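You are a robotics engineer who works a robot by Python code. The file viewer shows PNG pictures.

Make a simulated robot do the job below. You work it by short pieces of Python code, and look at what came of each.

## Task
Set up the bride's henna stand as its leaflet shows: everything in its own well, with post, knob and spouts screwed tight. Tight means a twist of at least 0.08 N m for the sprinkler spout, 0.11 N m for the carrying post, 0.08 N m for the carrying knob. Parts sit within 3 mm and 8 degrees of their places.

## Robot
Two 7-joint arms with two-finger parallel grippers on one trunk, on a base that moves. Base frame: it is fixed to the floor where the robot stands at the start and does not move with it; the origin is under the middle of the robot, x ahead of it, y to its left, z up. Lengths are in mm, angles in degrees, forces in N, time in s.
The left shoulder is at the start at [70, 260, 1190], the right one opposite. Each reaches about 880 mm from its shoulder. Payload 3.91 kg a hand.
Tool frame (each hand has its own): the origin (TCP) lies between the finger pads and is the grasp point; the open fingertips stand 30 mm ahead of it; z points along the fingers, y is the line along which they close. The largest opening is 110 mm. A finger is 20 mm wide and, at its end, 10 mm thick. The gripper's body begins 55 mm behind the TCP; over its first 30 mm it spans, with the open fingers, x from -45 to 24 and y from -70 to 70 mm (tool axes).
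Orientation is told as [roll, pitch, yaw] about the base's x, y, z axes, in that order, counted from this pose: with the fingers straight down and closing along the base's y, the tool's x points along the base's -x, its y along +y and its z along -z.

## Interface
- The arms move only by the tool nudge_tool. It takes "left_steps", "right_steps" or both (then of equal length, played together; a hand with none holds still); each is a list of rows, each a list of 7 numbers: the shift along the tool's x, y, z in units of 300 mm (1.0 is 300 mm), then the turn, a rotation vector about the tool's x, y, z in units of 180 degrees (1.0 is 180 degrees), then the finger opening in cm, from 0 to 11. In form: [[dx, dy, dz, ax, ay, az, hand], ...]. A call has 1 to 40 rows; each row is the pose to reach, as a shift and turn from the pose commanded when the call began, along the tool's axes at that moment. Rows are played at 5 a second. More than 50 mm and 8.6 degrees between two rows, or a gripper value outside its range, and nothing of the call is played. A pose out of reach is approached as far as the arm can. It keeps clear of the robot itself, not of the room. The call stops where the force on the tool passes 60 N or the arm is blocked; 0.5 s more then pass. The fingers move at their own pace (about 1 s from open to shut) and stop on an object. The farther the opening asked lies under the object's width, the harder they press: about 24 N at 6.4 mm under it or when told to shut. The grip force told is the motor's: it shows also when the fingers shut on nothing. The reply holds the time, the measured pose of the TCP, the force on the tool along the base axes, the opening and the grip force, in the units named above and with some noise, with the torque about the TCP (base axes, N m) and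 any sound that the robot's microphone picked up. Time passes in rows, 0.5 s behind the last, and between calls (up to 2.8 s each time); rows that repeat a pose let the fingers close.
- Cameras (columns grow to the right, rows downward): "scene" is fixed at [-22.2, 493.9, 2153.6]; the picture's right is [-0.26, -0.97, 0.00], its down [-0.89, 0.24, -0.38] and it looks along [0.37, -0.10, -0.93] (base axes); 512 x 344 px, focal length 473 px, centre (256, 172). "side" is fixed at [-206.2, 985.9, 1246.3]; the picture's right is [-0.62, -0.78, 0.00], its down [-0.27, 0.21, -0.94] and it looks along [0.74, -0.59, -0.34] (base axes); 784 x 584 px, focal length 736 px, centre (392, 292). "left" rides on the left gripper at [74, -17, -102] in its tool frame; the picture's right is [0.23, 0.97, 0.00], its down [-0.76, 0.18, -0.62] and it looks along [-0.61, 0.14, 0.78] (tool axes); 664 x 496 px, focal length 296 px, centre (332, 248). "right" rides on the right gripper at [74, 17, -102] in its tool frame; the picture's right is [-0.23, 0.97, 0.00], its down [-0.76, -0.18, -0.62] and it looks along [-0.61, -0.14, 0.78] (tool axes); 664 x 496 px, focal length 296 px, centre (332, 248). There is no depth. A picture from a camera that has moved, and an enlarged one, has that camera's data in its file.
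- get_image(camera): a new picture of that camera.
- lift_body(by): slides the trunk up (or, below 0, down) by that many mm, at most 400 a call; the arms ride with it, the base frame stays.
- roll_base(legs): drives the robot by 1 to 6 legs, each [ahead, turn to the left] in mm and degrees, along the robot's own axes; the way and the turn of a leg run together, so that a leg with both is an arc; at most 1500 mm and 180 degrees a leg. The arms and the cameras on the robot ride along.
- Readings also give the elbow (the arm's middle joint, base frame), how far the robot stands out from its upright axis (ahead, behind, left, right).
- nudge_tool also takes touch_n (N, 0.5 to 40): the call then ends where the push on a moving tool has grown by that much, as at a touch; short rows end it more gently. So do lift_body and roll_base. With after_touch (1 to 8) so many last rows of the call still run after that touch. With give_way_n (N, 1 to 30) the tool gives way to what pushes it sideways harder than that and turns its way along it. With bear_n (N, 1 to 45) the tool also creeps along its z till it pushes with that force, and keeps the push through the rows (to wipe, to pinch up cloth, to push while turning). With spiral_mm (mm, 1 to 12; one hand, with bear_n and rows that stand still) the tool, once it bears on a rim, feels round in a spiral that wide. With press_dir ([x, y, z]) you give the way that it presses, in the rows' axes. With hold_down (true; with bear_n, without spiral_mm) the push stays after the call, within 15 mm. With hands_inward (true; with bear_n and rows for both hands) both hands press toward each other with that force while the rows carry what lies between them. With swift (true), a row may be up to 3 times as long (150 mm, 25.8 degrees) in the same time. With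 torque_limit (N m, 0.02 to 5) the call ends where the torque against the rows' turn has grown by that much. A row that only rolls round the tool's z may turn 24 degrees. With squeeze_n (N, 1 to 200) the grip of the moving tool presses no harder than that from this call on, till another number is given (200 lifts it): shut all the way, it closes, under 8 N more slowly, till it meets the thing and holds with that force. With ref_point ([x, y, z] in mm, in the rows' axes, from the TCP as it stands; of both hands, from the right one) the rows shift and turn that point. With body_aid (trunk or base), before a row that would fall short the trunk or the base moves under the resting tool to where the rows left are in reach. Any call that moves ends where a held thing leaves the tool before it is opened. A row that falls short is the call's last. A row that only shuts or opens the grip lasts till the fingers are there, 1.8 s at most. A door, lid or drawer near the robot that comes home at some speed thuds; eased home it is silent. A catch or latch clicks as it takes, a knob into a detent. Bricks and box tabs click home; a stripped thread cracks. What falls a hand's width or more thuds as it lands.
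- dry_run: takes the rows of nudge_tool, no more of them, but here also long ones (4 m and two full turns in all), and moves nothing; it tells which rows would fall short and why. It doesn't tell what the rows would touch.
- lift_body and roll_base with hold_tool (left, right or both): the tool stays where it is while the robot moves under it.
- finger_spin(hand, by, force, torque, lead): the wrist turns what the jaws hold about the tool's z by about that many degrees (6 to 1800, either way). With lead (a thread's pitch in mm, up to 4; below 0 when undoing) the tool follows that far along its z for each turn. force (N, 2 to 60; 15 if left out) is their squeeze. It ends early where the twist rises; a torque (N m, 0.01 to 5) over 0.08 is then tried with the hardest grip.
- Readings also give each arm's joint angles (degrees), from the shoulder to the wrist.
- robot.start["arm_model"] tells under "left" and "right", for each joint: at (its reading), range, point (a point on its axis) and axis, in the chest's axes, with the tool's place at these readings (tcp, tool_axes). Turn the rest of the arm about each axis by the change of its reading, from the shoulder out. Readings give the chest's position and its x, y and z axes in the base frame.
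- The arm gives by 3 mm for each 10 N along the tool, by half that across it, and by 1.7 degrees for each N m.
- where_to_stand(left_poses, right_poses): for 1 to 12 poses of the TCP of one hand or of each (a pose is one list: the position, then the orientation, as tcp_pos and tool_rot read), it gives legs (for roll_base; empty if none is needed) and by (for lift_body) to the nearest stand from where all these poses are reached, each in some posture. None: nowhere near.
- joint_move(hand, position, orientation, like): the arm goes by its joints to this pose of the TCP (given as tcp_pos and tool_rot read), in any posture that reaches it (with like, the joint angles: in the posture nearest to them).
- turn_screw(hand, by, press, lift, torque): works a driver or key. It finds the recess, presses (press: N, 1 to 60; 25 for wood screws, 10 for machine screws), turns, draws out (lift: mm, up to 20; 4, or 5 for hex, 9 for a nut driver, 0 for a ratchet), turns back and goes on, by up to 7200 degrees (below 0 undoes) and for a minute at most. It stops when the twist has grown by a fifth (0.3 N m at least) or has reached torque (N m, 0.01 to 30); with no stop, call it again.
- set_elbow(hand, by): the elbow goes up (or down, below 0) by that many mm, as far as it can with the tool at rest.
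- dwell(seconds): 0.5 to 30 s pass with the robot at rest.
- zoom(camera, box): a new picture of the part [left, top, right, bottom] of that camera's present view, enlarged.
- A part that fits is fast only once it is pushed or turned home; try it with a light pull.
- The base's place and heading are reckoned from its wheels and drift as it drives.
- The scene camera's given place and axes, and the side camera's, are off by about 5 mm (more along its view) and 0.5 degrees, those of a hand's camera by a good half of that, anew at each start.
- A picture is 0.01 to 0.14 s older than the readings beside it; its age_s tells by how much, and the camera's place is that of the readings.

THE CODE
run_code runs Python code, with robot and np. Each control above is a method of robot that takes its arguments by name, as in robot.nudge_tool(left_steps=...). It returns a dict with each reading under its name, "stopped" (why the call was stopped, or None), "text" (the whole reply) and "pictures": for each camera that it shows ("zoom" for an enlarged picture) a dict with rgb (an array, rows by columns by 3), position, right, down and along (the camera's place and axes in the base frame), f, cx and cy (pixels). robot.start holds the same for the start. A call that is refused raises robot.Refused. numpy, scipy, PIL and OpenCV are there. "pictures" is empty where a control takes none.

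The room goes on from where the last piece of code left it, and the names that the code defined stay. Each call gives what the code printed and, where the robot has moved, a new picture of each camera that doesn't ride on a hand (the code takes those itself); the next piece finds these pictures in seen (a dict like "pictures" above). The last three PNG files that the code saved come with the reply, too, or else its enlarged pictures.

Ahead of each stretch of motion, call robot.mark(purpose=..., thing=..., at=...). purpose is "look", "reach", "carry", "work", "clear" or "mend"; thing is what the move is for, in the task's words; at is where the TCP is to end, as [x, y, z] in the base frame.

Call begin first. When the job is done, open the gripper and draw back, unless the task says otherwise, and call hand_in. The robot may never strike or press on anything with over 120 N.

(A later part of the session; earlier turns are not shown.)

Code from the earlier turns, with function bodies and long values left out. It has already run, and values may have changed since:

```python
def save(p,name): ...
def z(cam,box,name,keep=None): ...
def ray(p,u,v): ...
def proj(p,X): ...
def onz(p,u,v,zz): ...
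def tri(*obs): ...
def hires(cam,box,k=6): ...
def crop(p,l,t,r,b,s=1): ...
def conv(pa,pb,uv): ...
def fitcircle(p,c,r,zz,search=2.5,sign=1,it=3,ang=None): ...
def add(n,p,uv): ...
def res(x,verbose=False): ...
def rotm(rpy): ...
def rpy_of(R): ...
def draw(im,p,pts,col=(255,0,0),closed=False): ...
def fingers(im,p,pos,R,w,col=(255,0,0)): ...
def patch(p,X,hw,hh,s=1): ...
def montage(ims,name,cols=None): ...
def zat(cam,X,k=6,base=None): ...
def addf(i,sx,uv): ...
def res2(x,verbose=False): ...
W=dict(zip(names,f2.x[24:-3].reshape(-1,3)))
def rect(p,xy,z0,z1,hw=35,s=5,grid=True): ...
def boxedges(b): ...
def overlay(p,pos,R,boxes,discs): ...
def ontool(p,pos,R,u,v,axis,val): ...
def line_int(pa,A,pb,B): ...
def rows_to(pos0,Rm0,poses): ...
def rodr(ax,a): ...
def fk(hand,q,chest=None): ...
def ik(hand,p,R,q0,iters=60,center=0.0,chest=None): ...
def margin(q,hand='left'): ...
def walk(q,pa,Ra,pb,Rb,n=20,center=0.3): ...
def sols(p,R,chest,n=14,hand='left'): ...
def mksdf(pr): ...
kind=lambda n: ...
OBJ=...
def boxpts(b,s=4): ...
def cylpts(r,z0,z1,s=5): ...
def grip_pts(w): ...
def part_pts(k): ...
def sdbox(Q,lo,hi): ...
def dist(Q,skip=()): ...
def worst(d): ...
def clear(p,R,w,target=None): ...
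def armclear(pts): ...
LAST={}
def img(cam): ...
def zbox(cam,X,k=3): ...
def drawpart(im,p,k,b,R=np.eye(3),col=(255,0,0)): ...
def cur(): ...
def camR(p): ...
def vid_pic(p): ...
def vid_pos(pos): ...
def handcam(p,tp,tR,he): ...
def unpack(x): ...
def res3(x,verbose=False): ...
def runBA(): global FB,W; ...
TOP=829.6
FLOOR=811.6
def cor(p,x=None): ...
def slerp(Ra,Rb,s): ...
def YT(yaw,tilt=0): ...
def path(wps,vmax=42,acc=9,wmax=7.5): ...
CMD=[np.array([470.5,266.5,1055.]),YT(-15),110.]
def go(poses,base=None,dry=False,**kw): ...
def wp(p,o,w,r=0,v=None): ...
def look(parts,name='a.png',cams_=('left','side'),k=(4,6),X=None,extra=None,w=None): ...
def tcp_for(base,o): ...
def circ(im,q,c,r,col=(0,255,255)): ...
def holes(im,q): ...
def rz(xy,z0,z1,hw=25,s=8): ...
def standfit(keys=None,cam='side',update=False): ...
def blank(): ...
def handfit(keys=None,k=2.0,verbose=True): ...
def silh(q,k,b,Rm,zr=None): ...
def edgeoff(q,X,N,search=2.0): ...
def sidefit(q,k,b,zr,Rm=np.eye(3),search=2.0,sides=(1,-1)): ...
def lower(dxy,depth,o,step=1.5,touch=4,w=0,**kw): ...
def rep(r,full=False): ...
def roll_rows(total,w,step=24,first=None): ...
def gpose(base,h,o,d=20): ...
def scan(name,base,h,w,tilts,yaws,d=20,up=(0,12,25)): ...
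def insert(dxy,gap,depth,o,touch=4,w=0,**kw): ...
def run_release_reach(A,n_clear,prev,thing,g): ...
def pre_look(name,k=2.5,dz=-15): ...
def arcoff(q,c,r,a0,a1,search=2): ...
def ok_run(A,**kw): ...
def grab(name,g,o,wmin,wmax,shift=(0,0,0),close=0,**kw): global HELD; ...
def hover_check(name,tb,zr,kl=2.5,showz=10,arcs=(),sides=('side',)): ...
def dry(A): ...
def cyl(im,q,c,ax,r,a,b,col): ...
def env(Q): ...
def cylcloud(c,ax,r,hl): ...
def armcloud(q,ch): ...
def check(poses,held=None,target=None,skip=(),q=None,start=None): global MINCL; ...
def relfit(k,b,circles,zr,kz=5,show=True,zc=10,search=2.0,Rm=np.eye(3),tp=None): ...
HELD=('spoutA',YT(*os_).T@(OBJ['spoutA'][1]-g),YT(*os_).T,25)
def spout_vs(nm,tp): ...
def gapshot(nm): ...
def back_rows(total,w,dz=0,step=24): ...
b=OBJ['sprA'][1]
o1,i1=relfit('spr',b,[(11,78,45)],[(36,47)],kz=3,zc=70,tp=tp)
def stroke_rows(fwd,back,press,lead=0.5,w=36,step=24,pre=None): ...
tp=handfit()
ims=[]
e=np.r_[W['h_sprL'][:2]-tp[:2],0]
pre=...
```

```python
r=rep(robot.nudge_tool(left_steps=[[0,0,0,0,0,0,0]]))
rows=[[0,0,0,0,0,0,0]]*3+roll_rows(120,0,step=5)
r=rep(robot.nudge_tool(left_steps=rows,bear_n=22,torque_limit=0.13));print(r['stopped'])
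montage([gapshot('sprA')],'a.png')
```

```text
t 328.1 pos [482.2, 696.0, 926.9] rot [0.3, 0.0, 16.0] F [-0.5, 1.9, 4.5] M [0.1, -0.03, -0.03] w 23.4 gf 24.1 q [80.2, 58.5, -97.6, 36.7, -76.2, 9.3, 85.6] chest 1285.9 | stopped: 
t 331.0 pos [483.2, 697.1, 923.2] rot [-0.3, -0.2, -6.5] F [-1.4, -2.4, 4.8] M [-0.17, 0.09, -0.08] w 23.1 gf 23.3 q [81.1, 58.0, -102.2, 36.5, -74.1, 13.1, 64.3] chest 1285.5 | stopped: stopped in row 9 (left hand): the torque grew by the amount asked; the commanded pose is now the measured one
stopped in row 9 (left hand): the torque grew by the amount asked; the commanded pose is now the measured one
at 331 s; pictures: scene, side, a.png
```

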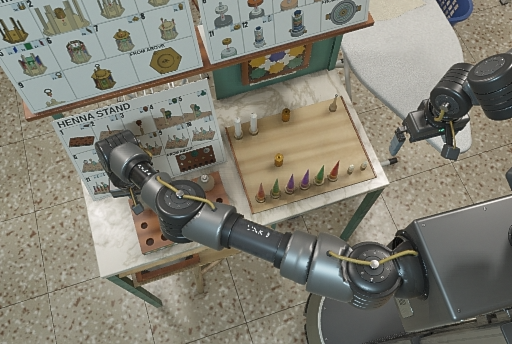

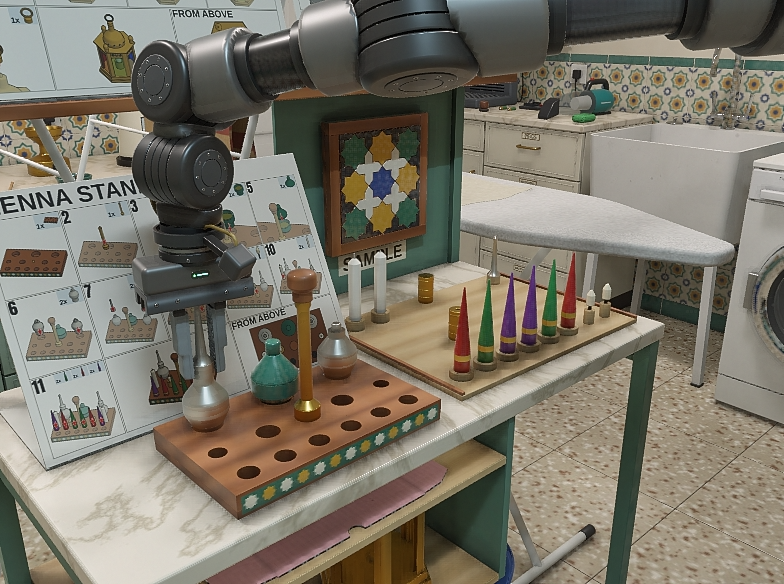

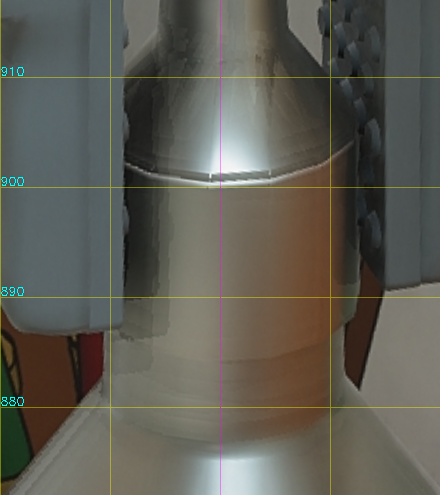

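```python
r=rep(robot.nudge_tool(left_steps=[[0,0,2.5/300,0,0,1/180,0],[0,0,5/300,0,0,2/180,0]]))
for i in range(6):
    if LAST['left_moment'][2]>0.135:break
    r=rep(robot.nudge_tool(left_steps=[[0,0,0,0,0,3/180,0]]))
blank()
```

```text
t 331.8 pos [483.1, 695.9, 923.3] rot [0.3, -0.2, -8.1] F [-1.6, 0.5, 14.2] M [-0.03, 0.13, 0.09] w 23.1 gf 23.4 q [80.8, 57.9, -102.5, 36.3, -73.5, 13.2, 62.8] chest 1285.4 | stopped: 
t 332.2 pos [483.0, 695.8, 923.3] rot [0.2, -0.4, -10.8] F [-0.7, 0.7, 14.1] M [-0.02, 0.11, 0.13] w 23.1 gf 24.3 q [81.1, 58.1, -102.9, 36.9, -73.2, 13.5, 60.5] chest 1285.3 | stopped: 
t 332.7 pos [483.2, 695.7, 923.3] rot [0.1, -0.3, -14.0] F [-1.4, -0.2, 15.4] M [-0.06, 0.13, 0.14] w 23.1 gf 23.8 q [81.3, 58.0, -103.7, 36.9, -73.0, 14.0, 57.6] chest 1285.3 | stopped:
at 333 s; pictures: scene, side, a.png
```

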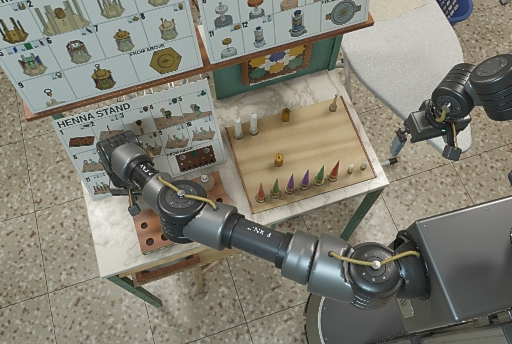

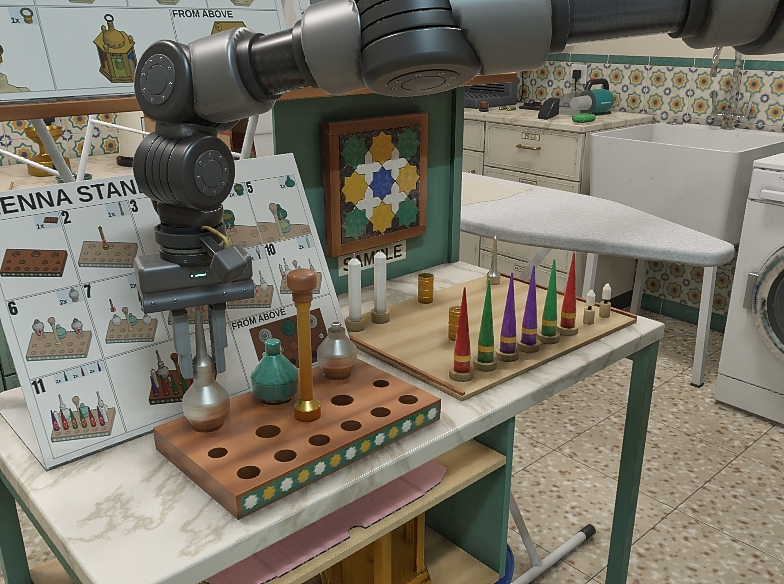

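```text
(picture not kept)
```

```python
robot.mark(purpose='clear',thing='sprinkler spout',at=[483,696,932])
r=rep(robot.nudge_tool(left_steps=[[0,0,-1/300,0,0,0,3.8],[0,0,-14/300,0,0,0,3.8]]))
OBJ['spoutA']=('spout',np.r_[W['h_sprL'][:2],FLOOR+78]);OBJ['sprA'][1][:2]=W['h_sprL'][:2]
CMD[0],CMD[1]=cur();CMD[2]=38;tp=handfit();CMD[0]=tp;p0=tp.copy();y0=rpy_of(CMD[1])[2]
standfit(['h_c%d'%i for i in range(1,7)]+['h_candL','h_kohlL','h_kohlR','h_candR'])
def planB(o):
    g=gpose(OBJ['spoutB'][1],12,o,25);ex=YT(o[0])[:,0]
    return g,path([wp(p0,(y0,0),38),wp(p0+[38,-9,22],(y0,0),38,12,22),wp(p0+[48,-110,36],(y0,0),38,30),wp([545,260,950],o,38,60),wp(g+ex*45+[0,0,52],o,38,22),wp(g+[0,0,20],o,38,14,20),wp(g,o,38,0,12)])
for o in((-14,0),(-30,0),(-45,0)):
    g,A=planB(o);check(A);dry(A)
blank()
```

```text
t 333.7 pos [483.5, 697.7, 930.3] rot [0.1, -0.3, -14.5] F [-0.7, -0.9, -0.3] M [-0.01, -0.01, 0.0] w 38.1 gf 0.1 q [82.6, 58.9, -103.3, 38.5, -74.1, 12.9, 57.4] chest 1284.8 | stopped: 
true tcp [482.59 696.64 930.41] vs cmd [-0.91 -1.06  0.11] ['candL', 'kohlL']
stand shift [-0.07  0.1 ] turn -0.04 n 10
24 rows; near: {'body-spoutA': (11.0, 0), 'fing-spoutA': (5.5, 0), 'arm-shelf': (14.4, 19), 'fing-spoutB': (6.5, 22), 'ik-21': (np.float64(-1.0), 21), 'body-spoutB': (4.0, 23), 'fing-tray': (7.0, 23), 'ik-22': (np.float64(-11.9), 22), 'ik-23': (np.float64(-8.7), 23)} ; joint margin 0 q end [  78.  -17. -147.   20.  -50.   42.  136.]
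dry: left hand would fall short: row 22, 23, 24 (row 22: joint 3 at its end (1 is at the shoulder); short by 5.0 mm and 0.0 degrees; another posture of the arm reaches the last pose; with body_aid the robot looks for a place from which the rows are in reach)
24 rows; near: {'body-spoutA': (11.0, 0), 'fing-spoutA': (5.5, 0), 'arm-shelf': (13.0, 19), 'fing-spoutB': (6.5, 22), 'ik-21': (np.float64(-1.1), 21), 'body-spoutB': (4.0, 23), 'fing-tray': (7.0, 23), 'ik-22': (np.float64(-4.3), 22), 'ik-23': (np.float64(-13.6), 23)} ; joint margin 0 q end [  73.  -20. -147.    7.  -57.   46.  111.]
dry: left hand would fall short: row 22, 23, 24 (row 22: joint 3 at its end (1 is at the shoulder); short by 4.0 mm and 0.0 degrees; another posture of the arm reaches the last pose; with body_aid the robot looks for a place from which the rows are in reach)
24 rows; near: {'body-spoutA': (11.0, 0), 'fing-spoutA': (5.5, 0), 'arm-shelf': (9.8, 19), 'fing-spoutB': (6.5, 22), 'ik-21': (np.float64(-1.3), 21), 'body-spoutB': (4.0, 23), 'fing-tray': (7.0, 23), 'ik-22': (np.float64(-6.5), 22), 'ik-23': (np.float64(-14.3), 23)} ; joint margin 0 q end [  83.  -14. -147.   35.  -43.   37.  115.]
dry: left hand would fall short: row 22, 23, 24 (row 22: joint 3 at its end (1 is at the shoulder); short by 5.0 mm and 0.0 degrees; another posture of the arm reaches the last pose; with body_aid the robot looks for a place from which the rows are in reach)
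at 334 s; pictures: scene, side, a.png
```

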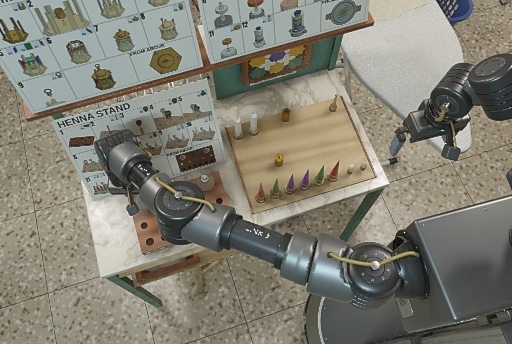

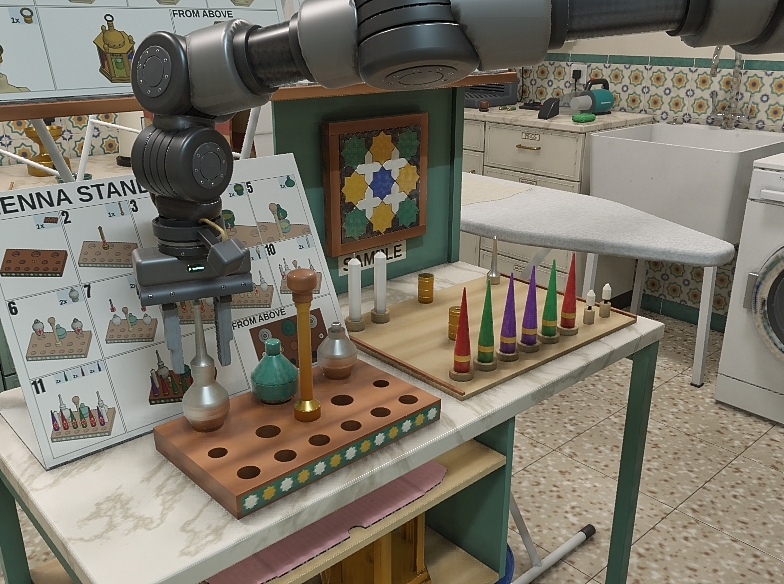

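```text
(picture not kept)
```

```python
oB=(-14,0);g=gpose(OBJ['spoutB'][1],12,oB,25);ex=YT(oB[0])[:,0]
for H in(60,80,100):
    A=path([wp(p0,(y0,0),38),wp(p0+[38,-9,22],(y0,0),38,12,22),wp(p0+[48,-110,36],(y0,0),38,30),wp([550,250,960],oB,38,60),wp(g+ex*45+[0,0,H+3],oB,38,22),wp(g+[0,0,H],oB,38,0,18)])
    qq=check(A);dry(A)
    print([round(dist(armcloud(qq,np.array([.4,.2,1285-d])))['shelf']) for d in np.linspace(0,H,5)])
blank()
```

```text
23 rows; near: {'body-spoutA': (11.0, 0), 'fing-spoutA': (5.5, 0), 'arm-shelf': (8.2, 20)} ; joint margin 7 q end [  84.  -16. -137.   25.  -61.   37.  129.]
dry: every row is in reach
[13, 13, 16, 23, 31]
23 rows; near: {'body-spoutA': (11.0, 0), 'fing-spoutA': (5.5, 0), 'arm-shelf': (1.7, 22)} ; joint margin 8 q end [  86.  -15. -132.   26.  -66.   34.  126.]
dry: every row is in reach
[2, 10, 10, 15, 26]
22 rows; near: {'body-spoutA': (11.0, 0), 'fing-spoutA': (5.5, 0), 'arm-shelf': (-9.8, 21)} ; joint margin 8 q end [  88.  -14. -128.   28.  -69.   32.  124.]
dry: every row is in reach
[-10, 3, 6, 10, 22]
at 334 s; pictures: scene, side, a.png
```

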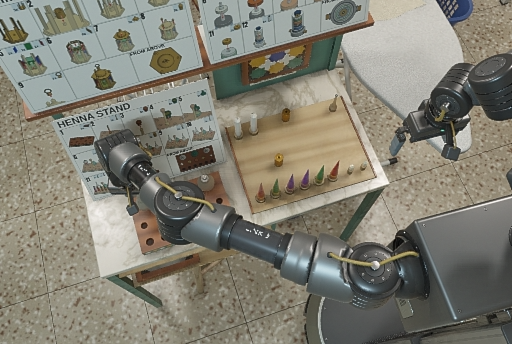

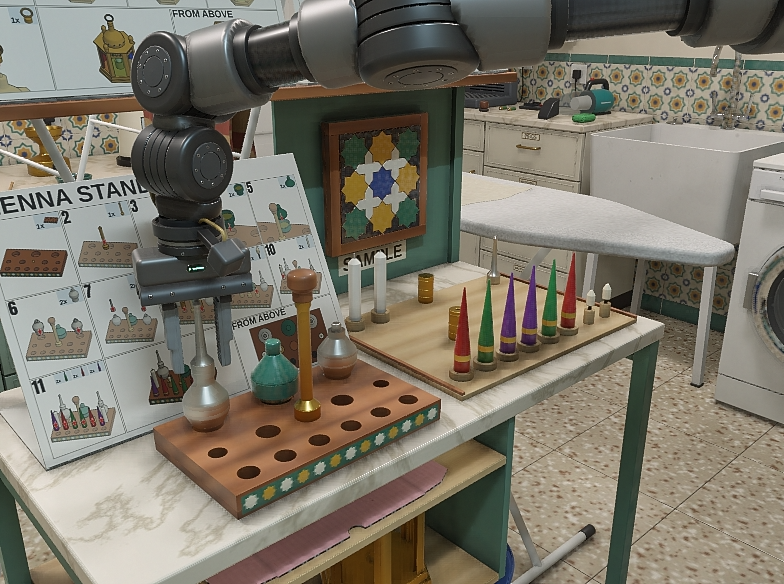

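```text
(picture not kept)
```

```python
P1=g+ex*58+[0,0,86]
A=path([wp(p0,(y0,0),38),wp(p0+[38,-9,22],(y0,0),38,12,22),wp(p0+[48,-110,36],(y0,0),38,30),wp([560,220,955],oB,38,60),wp(P1,oB,38)])
qq=check(A);assert MINCL>3
robot.mark(purpose='reach',thing='sprinkler spout',at=g.round(1).tolist());go(A)
r=rep(robot.lift_body(by=-70));CMD[0]=CMD[0]-[0,0,70];print(cur()[0]-CMD[0])
CMD[0]=(CMD[0]+cur()[0])/2
A=path([wp(CMD[0],oB,38),wp(g+[0,0,16],oB,38,10,20),wp(g,oB,38,0,10)])
qq=check(A);print(dry(A))
```

```text
21 rows; near: {'body-spoutA': (11.0, 0), 'fing-spoutA': (5.5, 0)} ; joint margin 8 q end [  89.    1. -110.   61.  -71.    9.  137.]
t 338.4 pos [604.6, 74.8, 926.1] rot [0.3, 0.2, -14.0] F [1.0, 1.2, 0.0] M [-0.01, 0.01, 0.02] w 38.1 gf 0.0 q [89.6, 0.5, -113.9, 60.1, -69.1, 11.2, 137.9] chest 1284.6 | stopped: 
err [ 2.   0.3 -4.4]
t 339.9 pos [604.3, 73.9, 859.8] rot [0.2, 0.1, -14.0] F [-0.5, 0.3, -0.6] M [0.02, 0.01, -0.01] w 38.1 gf 0.0 q [89.6, 0.6, -113.5, 60.2, -69.3, 10.9, 137.9] chest 1215.6 | stopped: 
[ 1.7111565  -0.61729062 -0.7       ]
6 rows; near: {'arm-shelf': (14.1, 3), 'fing-spoutB': (6.5, 4), 'body-spoutB': (4.0, 5), 'fing-tray': (7.0, 5)} ; joint margin 8 q end [  85.  -15. -134.   26.  -63.   36.  127.]
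dry: every row is in reach
True
at 340 s; pictures: scene, side
```

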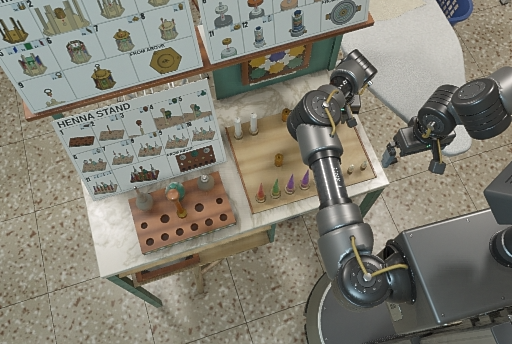

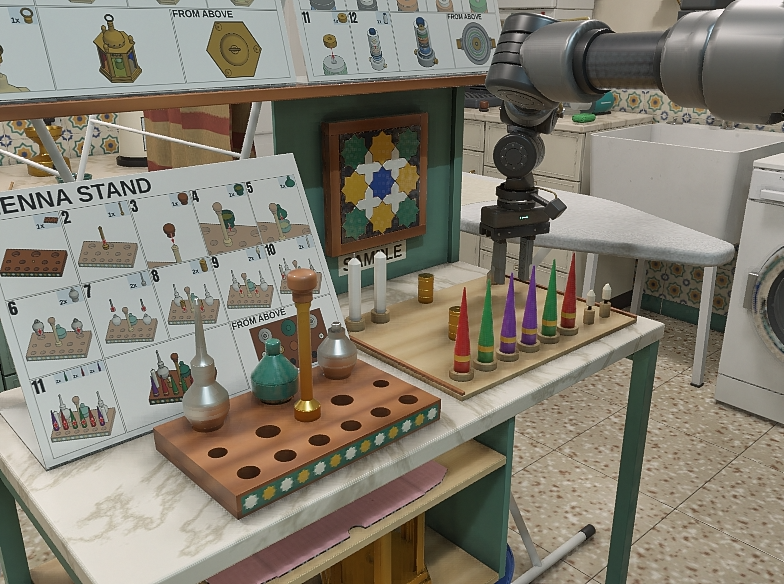

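```python
go(A)
b=OBJ['spoutB'][1]
off,im=relfit('spout',b,[(12.5,0,70),(12.5,16,80)],[(28,50)],kz=4)
print('part minus TCP',(b+off-cur()[0]).round(2))
p,R=cur();q=cor(zat('side',p,6));i2=q['rgb'].copy();fingers(i2,q,p,R,39.7,(0,255,0));drawpart(i2,q,'spout',b)
montage([im,i2[100:500,200:600]],'a.png')
```

```text
t 341.9 pos [660.3, 60.5, 841.3] rot [0.3, 0.1, -14.0] F [-0.5, -0.8, -0.5] M [0.0, 0.03, 0.01] w 38.1 gf 0.0 q [84.7, -16.2, -137.1, 23.5, -62.7, 38.0, 127.4] chest 1214.0 | stopped: 
err [ 1.4  0.  -3.2]
fit [ 1.8 -1.9] score 0.54
part minus TCP [  0.37  -1.91 -33.8 ]
at 342 s; pictures: scene, side, a.png
```

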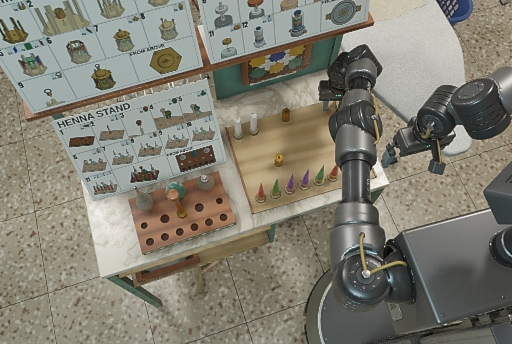

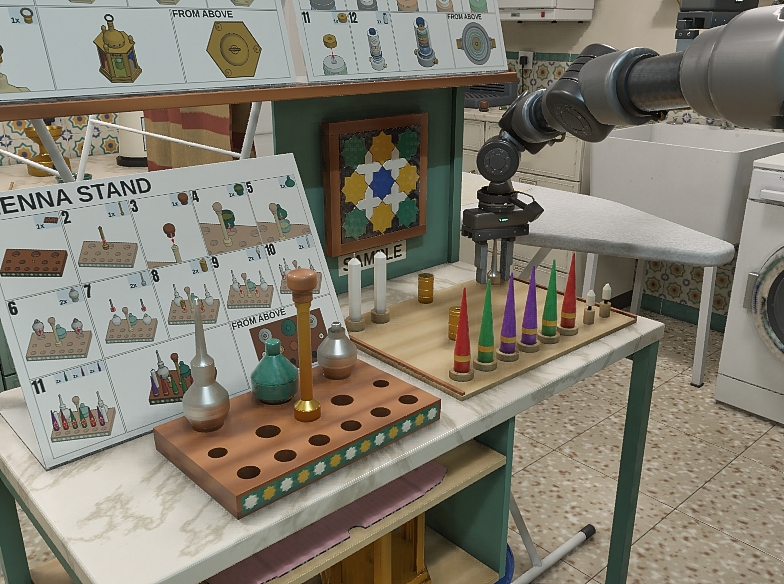

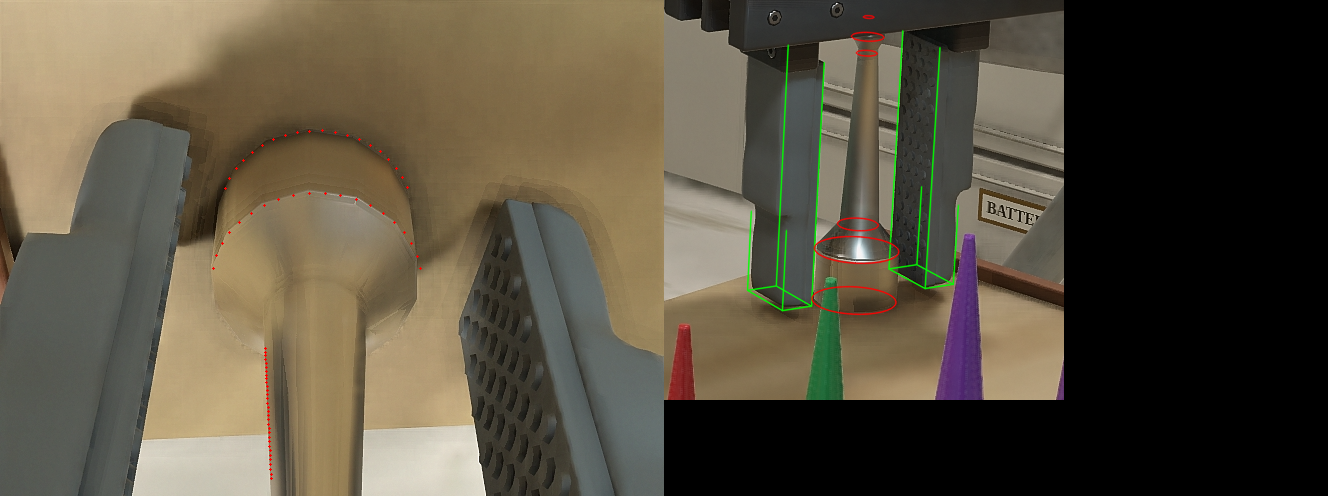

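```python
off2,im=relfit('spout',b+off,[(12.5,0,70),(12.5,16,80)],[(28,50)],kz=4,search=1.2)
d=b+off+off2-cur()[0];print(d.round(2))
grab('spoutB',g,oB,21,27,shift=(d[0],d[1],2.6))
zg=cur()[0][2];print('grip z',zg)
A=path([wp(g,oB,0),wp(g+[0,0,14],oB,0,10,12),wp(g+ex*62+[0,0,24],oB,0,0,20)])
check(A,held=HELD,skip=('tray',));assert MINCL>3
tb=OBJ['sprB'][1]+[0,0,86.7+4];hov=tcp_for(tb,(16,0))
robot.mark(purpose='carry',thing='sprinkler spout',at=(hov-[0,0,10]).round(1).tolist());go(A)
r=rep(robot.lift_body(by=90));CMD[0]=CMD[0]+[0,0,90];print(cur()[0]-CMD[0]);blank()
```

```text
fit [-0.1 -0.2] score 0.55
[  0.27  -2.11 -33.8 ]
t 342.6 pos [660.5, 59.5, 844.3] rot [0.3, 0.2, -14.0] F [0.3, -0.2, -0.1] M [0.01, -0.05, -0.01] w 23.6 gf 24.4 q [84.9, -16.3, -137.1, 23.5, -62.9, 38.2, 127.5] chest 1214.0 | stopped: 
err [ 1.4  1.1 -2.8]
grip z 844.3
6 rows; near: {'arm-shelf': (12.1, 1)} ; joint margin 8 q end [  90.    2. -109.   63.  -72.    8.  138.]
t 344.3 pos [599.3, 74.8, 868.3] rot [0.2, 0.2, -14.0] F [-0.2, 0.0, -0.2] M [-0.01, 0.02, -0.03] w 23.6 gf 23.9 q [89.7, 1.5, -111.4, 62.3, -71.0, 9.5, 138.5] chest 1217.9 | stopped: 
err [ 0.6 -0.7 -0.2]
t 346.1 pos [600.5, 73.1, 956.8] rot [0.3, 0.2, -14.1] F [-0.1, -0.7, -0.5] M [0.02, -0.01, -0.03] w 23.6 gf 23.6 q [90.1, 1.5, -111.6, 62.5, -71.0, 9.8, 138.7] chest 1305.3 | stopped: 
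[ 1.7923394  -2.38497821 -1.7       ]
at 346 s; pictures: scene, side, a.png
```

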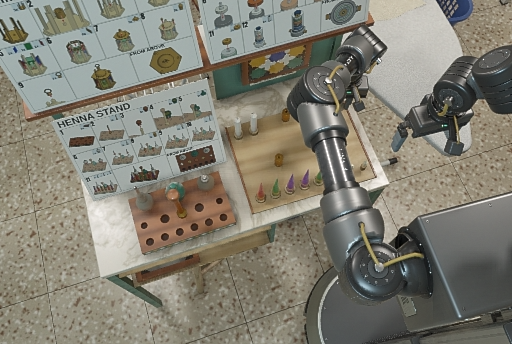

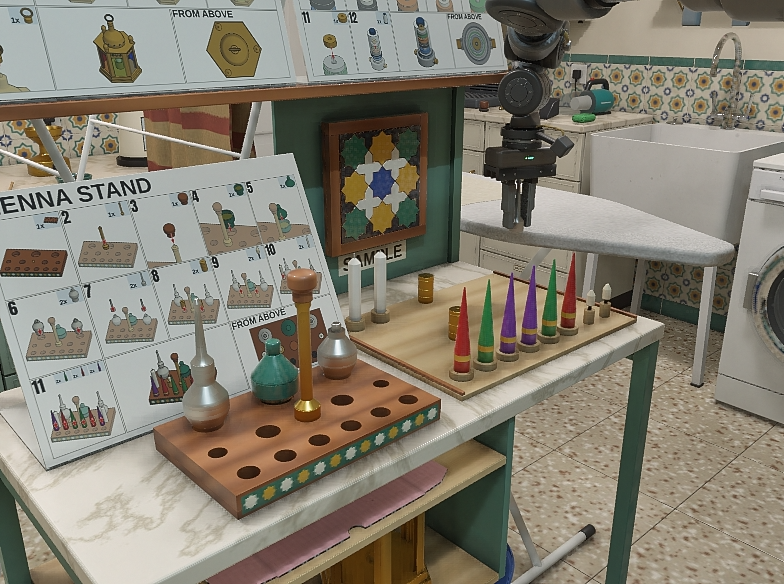

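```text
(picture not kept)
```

```python
CMD[0]=CMD[0]+[1.1,-1.4,-1.0];CMD[1]=rotm([0.25,0.18,-14.05]);oe=(16,0)
B=path([wp(CMD[0],oB,0),wp(hov+[8,-60,24],oe,0,30),wp(hov+[0,0,20],oe,0,14,26),wp(hov,oe,0,0,10)])
check(B,held=HELD);assert MINCL>3
go(B)
tp=handfit();d=spout_vs('sprB',tp)
```

```text
16 rows; near: {'held-sprB': (3.5, 15)} ; joint margin 12 q end [  88.   60. -108.   84.  -70.    1.  131.]
t 349.9 pos [494.8, 511.6, 939.6] rot [-0.2, -0.1, 15.8] F [-0.1, 0.4, -0.9] M [0.0, 0.01, -0.01] w 23.6 gf 23.9 q [90.6, 59.6, -113.6, 85.2, -66.8, 2.3, 131.8] chest 1307.3 | stopped: 
err [-1.6 -0.5  0.3]
true tcp [495.15 512.47 939.32] vs cmd [-1.27  0.34  0.02] ['c2', 'c3', 'c4', 'candR', 'kohlR']
fit [ 0.8 -0.2] score 0.72
fit [1.1 0.6] score 0.57
spout minus stud [-0.87  1.03]
at 350 s; pictures: scene, side, a.png
```

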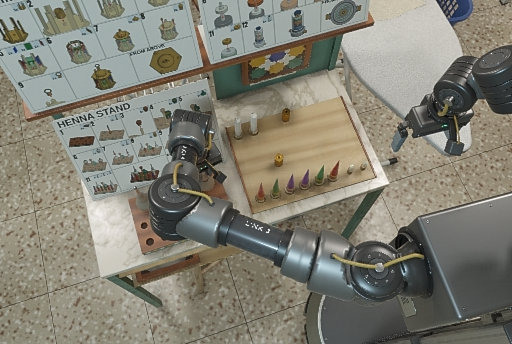

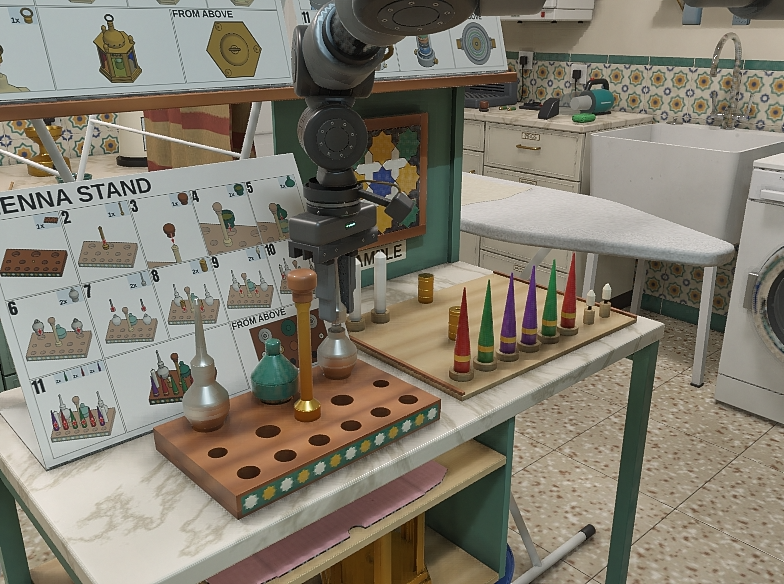

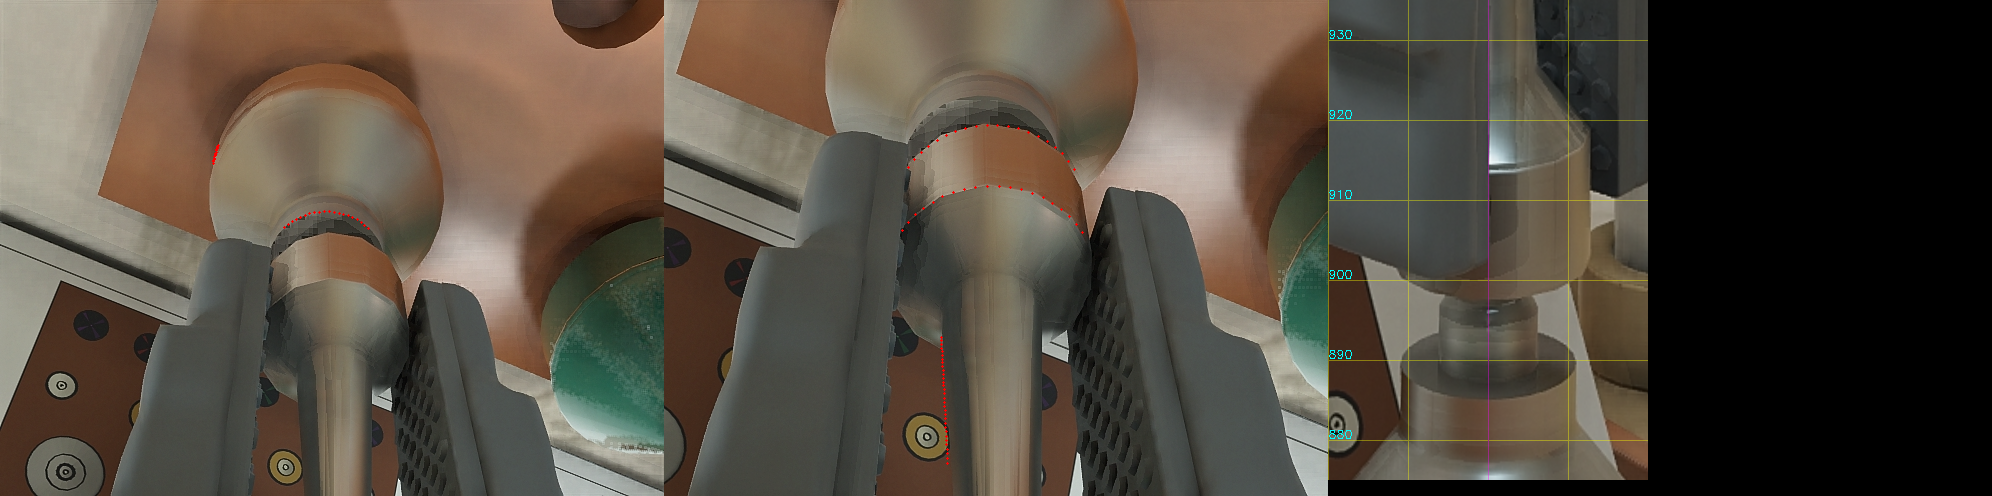

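```python
r=lower((0.8,-0.6),13,oe)
print('base z est',cur()[0][2]-36.8)
CMD[1]=YT(*oe);tp=handfit()
montage([gapshot('sprB')],'a.png')
```

```text
t 352.2 pos [496.4, 511.4, 930.2] rot [-0.1, 0.0, 15.8] F [-0.7, 0.7, 0.4] M [0.06, 0.02, 0.01] w 23.6 gf 24.1 q [89.3, 59.0, -113.6, 84.1, -65.8, 2.1, 131.5] chest 1307.3 | stopped: stopped in row 9 (left hand): the force on the tool changed by as much as was asked; the commanded pose now li
base z est 893.4000000000001
true tcp [496.32 511.9  930.04] vs cmd [-0.08  0.5  -0.16] ['c3', 'c4', 'candR', 'kohlR']
at 352 s; pictures: scene, side, a.png
```

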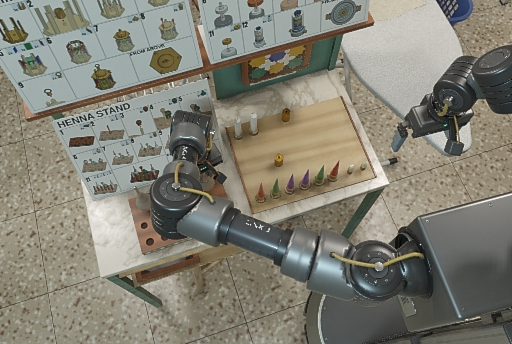

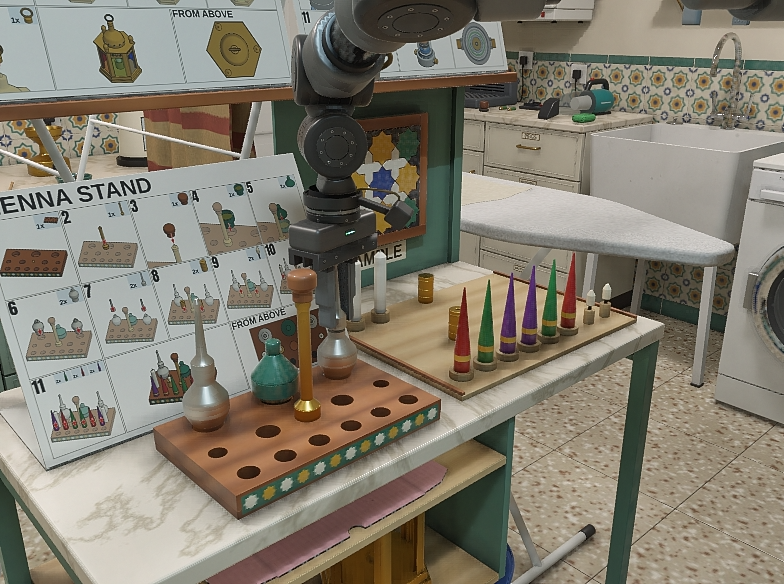

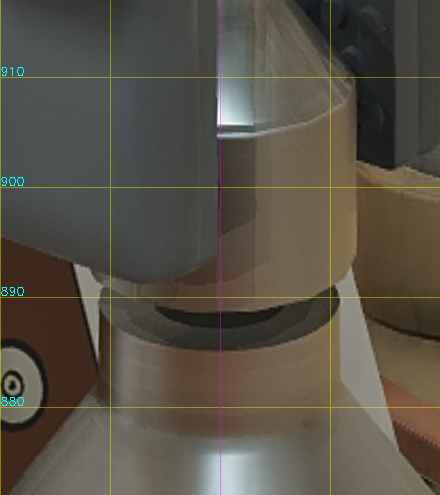

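```python
print([clear(np.r_[W['h_sprR'][:2],923],YT(y),36,'spoutB')['body'] for y in range(16,-260,-20)])
robot.mark(purpose='work',thing='sprinkler spout',at=[496.0,512.6,926])
ims=[]
rows=stroke_rows(240,240,3.5,lead=1.2)[1:]
r=rep(robot.nudge_tool(left_steps=rows,torque_limit=0.14));ims.append(gapshot('sprB'))
if not r['stopped']:
    CMD[0],CMD[1]=cur();tp=handfit();e=np.r_[W['h_sprR'][:2]-tp[:2],0];print(e.round(2))
    pre=cur()[1].T@(e*0.8) if np.linalg.norm(e)>0.7 else None
    r=rep(robot.nudge_tool(left_steps=stroke_rows(240,240,4.0,lead=1.2,pre=pre),torque_limit=0.14));ims.append(gapshot('sprB'))
montage(ims,'a.png')
```

```text
[(33.0, 'knob'), (39.0, 'knob'), (47.8, 'knob'), (26.5, 'knob'), (16.3, 'knob'), (23.0, 'knob'), (37.5, 'knob'), (33.0, 'knob'), (37.5, 'knob'), (33.0, 'knob'), (39.0, 'knob'), (41.0, 'knob'), (47.5, 'knob'), (46.5, 'knob')]
t 357.5 pos [495.9, 510.2, 929.6] rot [-0.2, -0.1, 16.1] F [0.1, -0.7, 0.3] M [0.0, 0.03, -0.02] w 35.6 gf 0.1 q [77.6, 60.3, -92.9, 82.2, -75.3, -4.1, 127.6] chest 1304.1 | stopped: 
true tcp [496.68 511.   928.79] vs cmd [ 0.78  0.8  -0.81] ['c3', 'c4', 'candR', 'kohlR']
[-0.76  1.74  0.  ]
t 363.5 pos [494.8, 513.7, 927.5] rot [-0.3, -0.1, 16.1] F [-0.7, -0.6, -0.3] M [-0.02, -0.01, -0.01] w 35.4 gf 0.1 q [76.6, 60.5, -92.1, 81.7, -75.2, -4.3, 126.9] chest 1306.4 | stopped:
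at 364 s; pictures: scene, side, a.png
```

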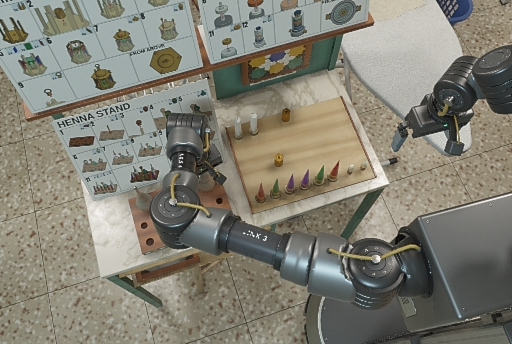

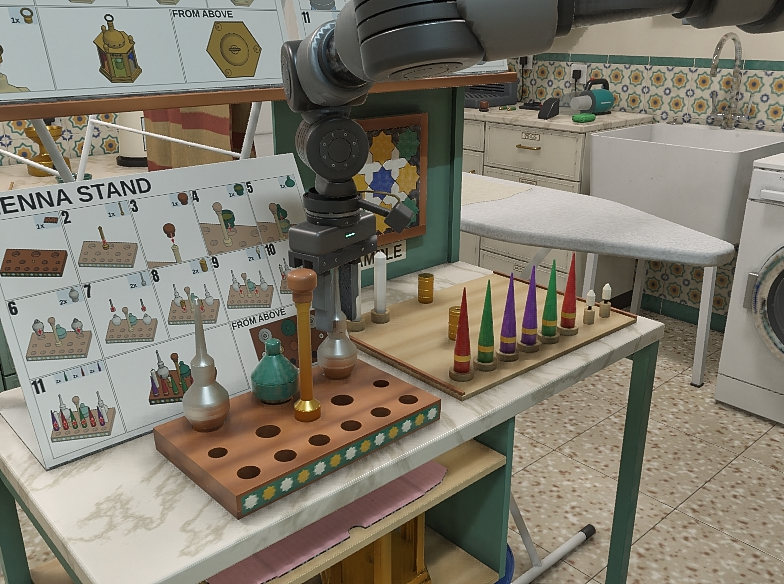

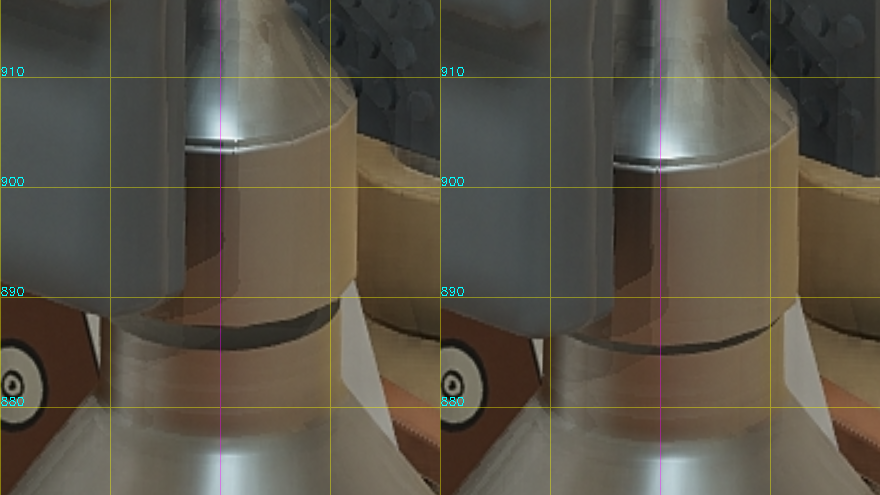

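```python
rows=[[0,0,0,0,0,0,0],[0,0,4.5/300,0,0,0,0]]
for r_ in roll_rows(222,0):r_[2]=4.5/300;rows.append(r_)
r=rep(robot.nudge_tool(left_steps=rows,torque_limit=0.16))
if not r['stopped']:
    r=rep(robot.nudge_tool(left_steps=[[0,0,2/300,0,0,5/180,0],[0,0,4/300,0,0,10/180,0]]))
    for i in range(8):
        m=LAST['left_moment'][2]
        if m>0.125:break
        r=rep(robot.nudge_tool(left_steps=[[0,0,(1 if LAST['left_wrist_force'][2]<13 else 0)/300,0,0,(8 if m<0.06 else 4)/180,0]]))
montage([gapshot('sprB')],'a.png')
```

```text
t 366.9 pos [495.7, 511.6, 926.8] rot [-0.1, 0.3, 154.1] F [0.8, 0.6, 7.7] M [0.06, -0.01, 0.02] w 24.0 gf 23.9 q [93.3, 57.8, -122.1, 84.8, -60.6, 4.2, -88.2] chest 1306.2 | stopped: 
t 367.7 pos [496.0, 511.4, 925.6] rot [-0.2, 0.5, 144.3] F [0.4, 1.3, 13.8] M [0.07, 0.01, 0.06] w 24.0 gf 24.3 q [93.7, 57.5, -123.3, 84.6, -59.7, 4.7, -97.9] chest 1306.1 | stopped: 
t 368.2 pos [496.4, 512.4, 924.8] rot [-0.4, 0.5, 140.6] F [0.1, 0.5, 12.0] M [0.05, 0.0, 0.08] w 24.0 gf 24.1 q [93.9, 57.6, -123.7, 84.9, -59.2, 4.5, -101.5] chest 1306.0 | stopped: 
t 368.7 pos [497.2, 511.1, 923.8] rot [-0.4, 0.2, 136.5] F [-0.4, 0.9, 12.5] M [0.06, -0.05, 0.06] w 24.0 gf 24.2 q [94.0, 57.2, -124.3, 84.7, -59.1, 4.6, -105.3] chest 1306.1 | stopped: 
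t 369.3 pos [496.8, 512.3, 922.9] rot [-0.3, 0.3, 132.2] F [0.7, 1.6, 12.5] M [0.07, -0.01, 0.04] w 24.0 gf 24.4 q [94.2, 57.0, -124.9, 84.6, -58.6, 4.8, -109.5] chest 1306.1 | stopped: 
t 370.1 pos [496.8, 512.4, 922.9] rot [-0.5, 0.3, 124.4] F [0.0, 1.4, 14.5] M [0.01, 0.18, 0.18] w 23.9 gf 24.2 q [94.7, 57.0, -125.8, 84.7, -57.9, 5.2, -117.1] chest 1306.1 | stopped:
at 370 s; pictures: scene, side, a.png
```

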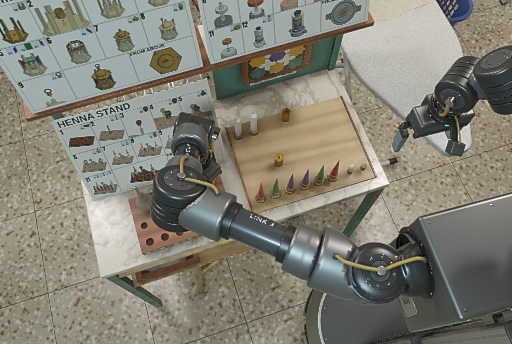

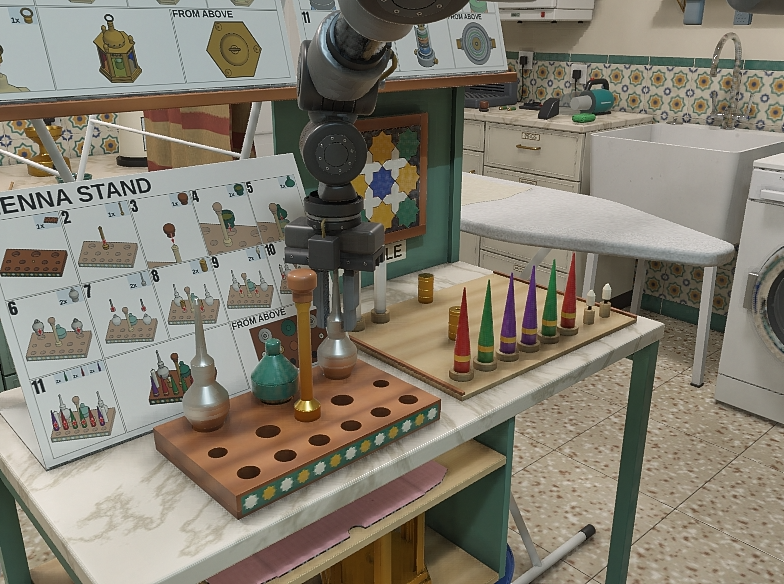

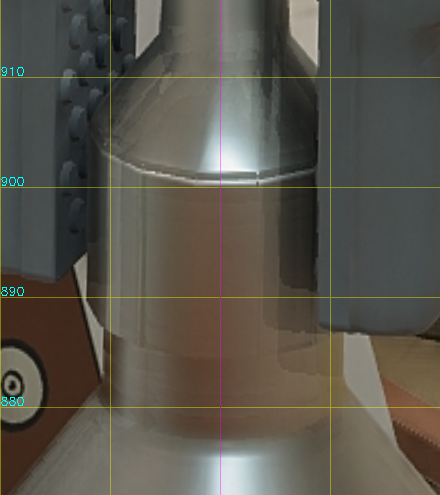

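```python
robot.mark(purpose='clear',thing='sprinkler spout',at=[496,512.5,934])
r=rep(robot.nudge_tool(left_steps=[[0,0,-1/300,0,0,0,3.8],[0,0,-16/300,0,0,0,3.8]]))
OBJ['spoutB']=('spout',np.r_[W['h_sprR'][:2],FLOOR+78]);OBJ['sprB'][1][:2]=W['h_sprR'][:2]
CMD[0],CMD[1]=cur();CMD[2]=38;tp=handfit();CMD[0]=tp
standfit(['h_c%d'%i for i in range(1,7)]+['h_candL','h_kohlL','h_kohlR','h_candR'])
for k in('h_kohlL','h_kohlR'):print(k);scan('kohlA',np.r_[W[k][:2],FLOOR],36,36,(20,30,40),range(-45,46,15),d=22)
for n in('kohlA','kohlB'):print(n);scan(n,OBJ[n][1],36,40,(20,30,40),range(-120,31,30),d=22)
blank()
```

```text
t 372.5 pos [496.2, 512.6, 933.1] rot [0.0, 0.4, 124.1] F [0.2, 0.5, -0.2] M [0.02, 0.0, -0.01] w 37.8 gf 0.0 q [96.0, 57.5, -125.6, 85.4, -59.6, 5.7, -117.4] chest 1307.4 | stopped: 
true tcp [495.88 513.13 932.69] vs cmd [-0.32  0.53 -0.41] ['c6', 'candR']
stand shift [-0.07  0.07] turn -0.06 n 10
h_kohlL
tilt 20: -45:13(spout) -30:7(post) -15:6(post) 0:-1(post) 15:-10(knob) 30:-10(knob) 45:-12(knob) 
tilt 30: -45:16(sprA) -30:14(sprA) -15:13(post) 0:10(post) 15:-0(post) 30:-6(post) 45:-10(knob) 
tilt 40: -45:16(sprA) -30:14(post) -15:12(post) 0:10(post) 15:8(post) 30:0(post) 45:-5(post) 
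h_kohlR
tilt 20: -45:-13(knob) -30:-11(knob) -15:-13(knob) 0:-7(post) 15:4(post) 30:6(post) 45:12(post) 
tilt 30: -45:-12(knob) -30:-8(knob) -15:-6(post) 0:5(post) 15:11(post) 30:14(post) 45:14(sprB) 
tilt 40: -45:-11(knob) -30:-5(post) -15:5(post) 0:8(post) 15:10(post) 30:14(post) 45:14(sprB) 
kohlA
tilt 20: -120:45(green) -90:34(green) -60:1(red1) -30:2(green) 0:10(pur1) 30:2(pur2) 
tilt 30: -120:34(candB) -90:34(green) -60:4(red1) -30:-0(pur1) 0:1(pur1) 30:1(green) 
tilt 40: -120:18(leafl) -90:34(green) -60:2(green) -30:-3(pur1) 0:-2(pur2) 30:-2(pur1) 
kohlB
tilt 20: -120:28(candB) -90:2(candB) -60:38(candB) -30:27(candB) 0:46(candB) 30:57(candB) 
tilt 30: -120:14(candB) -90:-4(candA) -60:25(candB) -30:21(candB) 0:46(candB) 30:66(candB) 
tilt 40: -120:7(candB) -90:-7(candA) -60:6(candB) -30:20(kohlA) 0:47(candB) 30:67(tray)
at 373 s; pictures: scene, side, a.png
```

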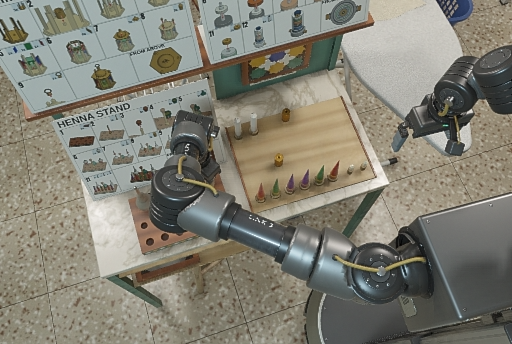

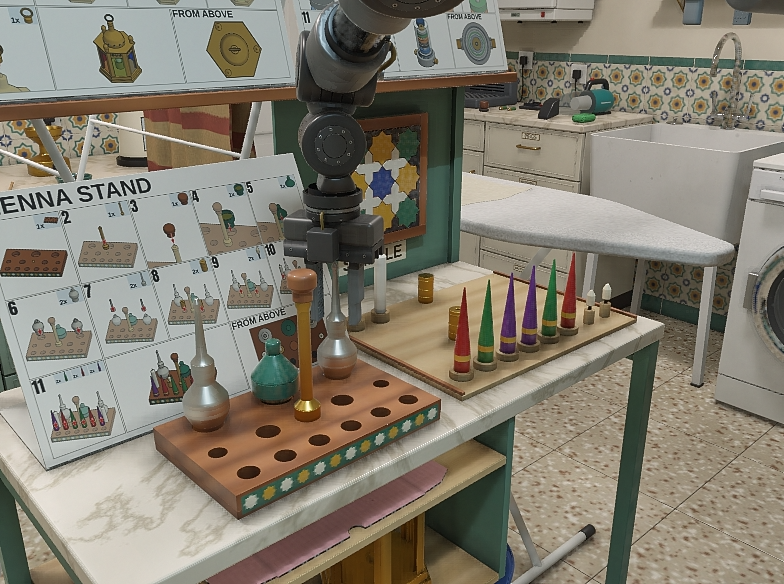

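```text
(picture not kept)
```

```python
p0=CMD[0].copy();y0=rpy_of(CMD[1])[2]-360;ex=CMD[1][:,0];print(y0,ex)
oa=(-100,32);g=gpose(OBJ['kohlA'][1],35,oa,22);zt=YT(*oa)[:,2]
A=path([wp(p0,(y0,0),38),wp(p0+ex*42+[0,0,26],(y0,0),38,12,22),wp([535,390,975],(-170,10),40,40),wp(g+[0,10,75],(-108,30),40,25),wp(g+[0,0,30],oa,40,10,24),wp(g,oa,40,0,14)])
qq=check(A)
HELD=('kohlA',YT(*oa).T@(OBJ['kohlA'][1]-g),YT(*oa).T,26)
def heldfix(o):  # a round part: only the lean matters
    pass
oL=(-35,32);tb=np.r_[W['h_kohlL'][:2],TOP+4];hov=tcp_for(tb,oL)
B=path([wp(g,oa,0),wp(g+[0,0,50],oa,0,25,24),wp([470,380,1000],(-75,32),0,50),wp([350,520,960],(-45,32),0,60),wp(hov+[-55,15,45],oL,0,35),wp(hov+[0,0,20],oL,0,14,22),wp(hov,oL,0,0,10)])
check(B,held=HELD,skip=('tray',),q=qq,start=(g,YT(*oa),0));blank()
```

```text
-235.9 [ 0.56062533 -0.82804016  0.00698126]
26 rows; near: {'fing-spoutB': (6.5, 0), 'fing-kohlA': (7.0, 23)} ; joint margin 11 q end [ 69.  44. -97.  75. -54.  21.  21.]
20 rows; near: {'held-stand': (4.0, 19)} ; joint margin 26 q end [ 46.  83. -84.  72. -27.  27.  54.]
at 373 s; pictures: a.png
```

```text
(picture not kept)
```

```python
robot.mark(purpose='reach',thing='kohl pot',at=g.round(1).tolist());go(A)
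b=OBJ['kohlA'][1]
def kohl_fit(b,tp=None,Rm=np.eye(3)):
    off,im=relfit('kohl',b,[(12.75,46,100),(3.7,46,180)],[(2,12),(15,24),(28,39)],kz=4,zc=28,search=2.5,tp=tp,Rm=Rm);return off,im
off,im=kohl_fit(b);dd=b+off-cur()[0]-(b-g);print('needed shift',dd.round(2))
montage([im],'a.png')
```

```text
t 378.2 pos [520.9, 292.1, 860.7] rot [0.0, -31.9, -99.8] F [-0.2, -0.2, 0.4] M [-0.01, 0.01, 0.03] w 39.9 gf 0.1 q [68.5, 44.0, -96.8, 75.0, -53.6, 20.6, 21.2] chest 1309.9 | stopped: 
err [-1.3 -0.6 -0.5]
fit [-0.4 -2. ] score 0.63
needed shift [ 0.88 -1.39  0.46]
at 378 s; pictures: scene, side, a.png
```

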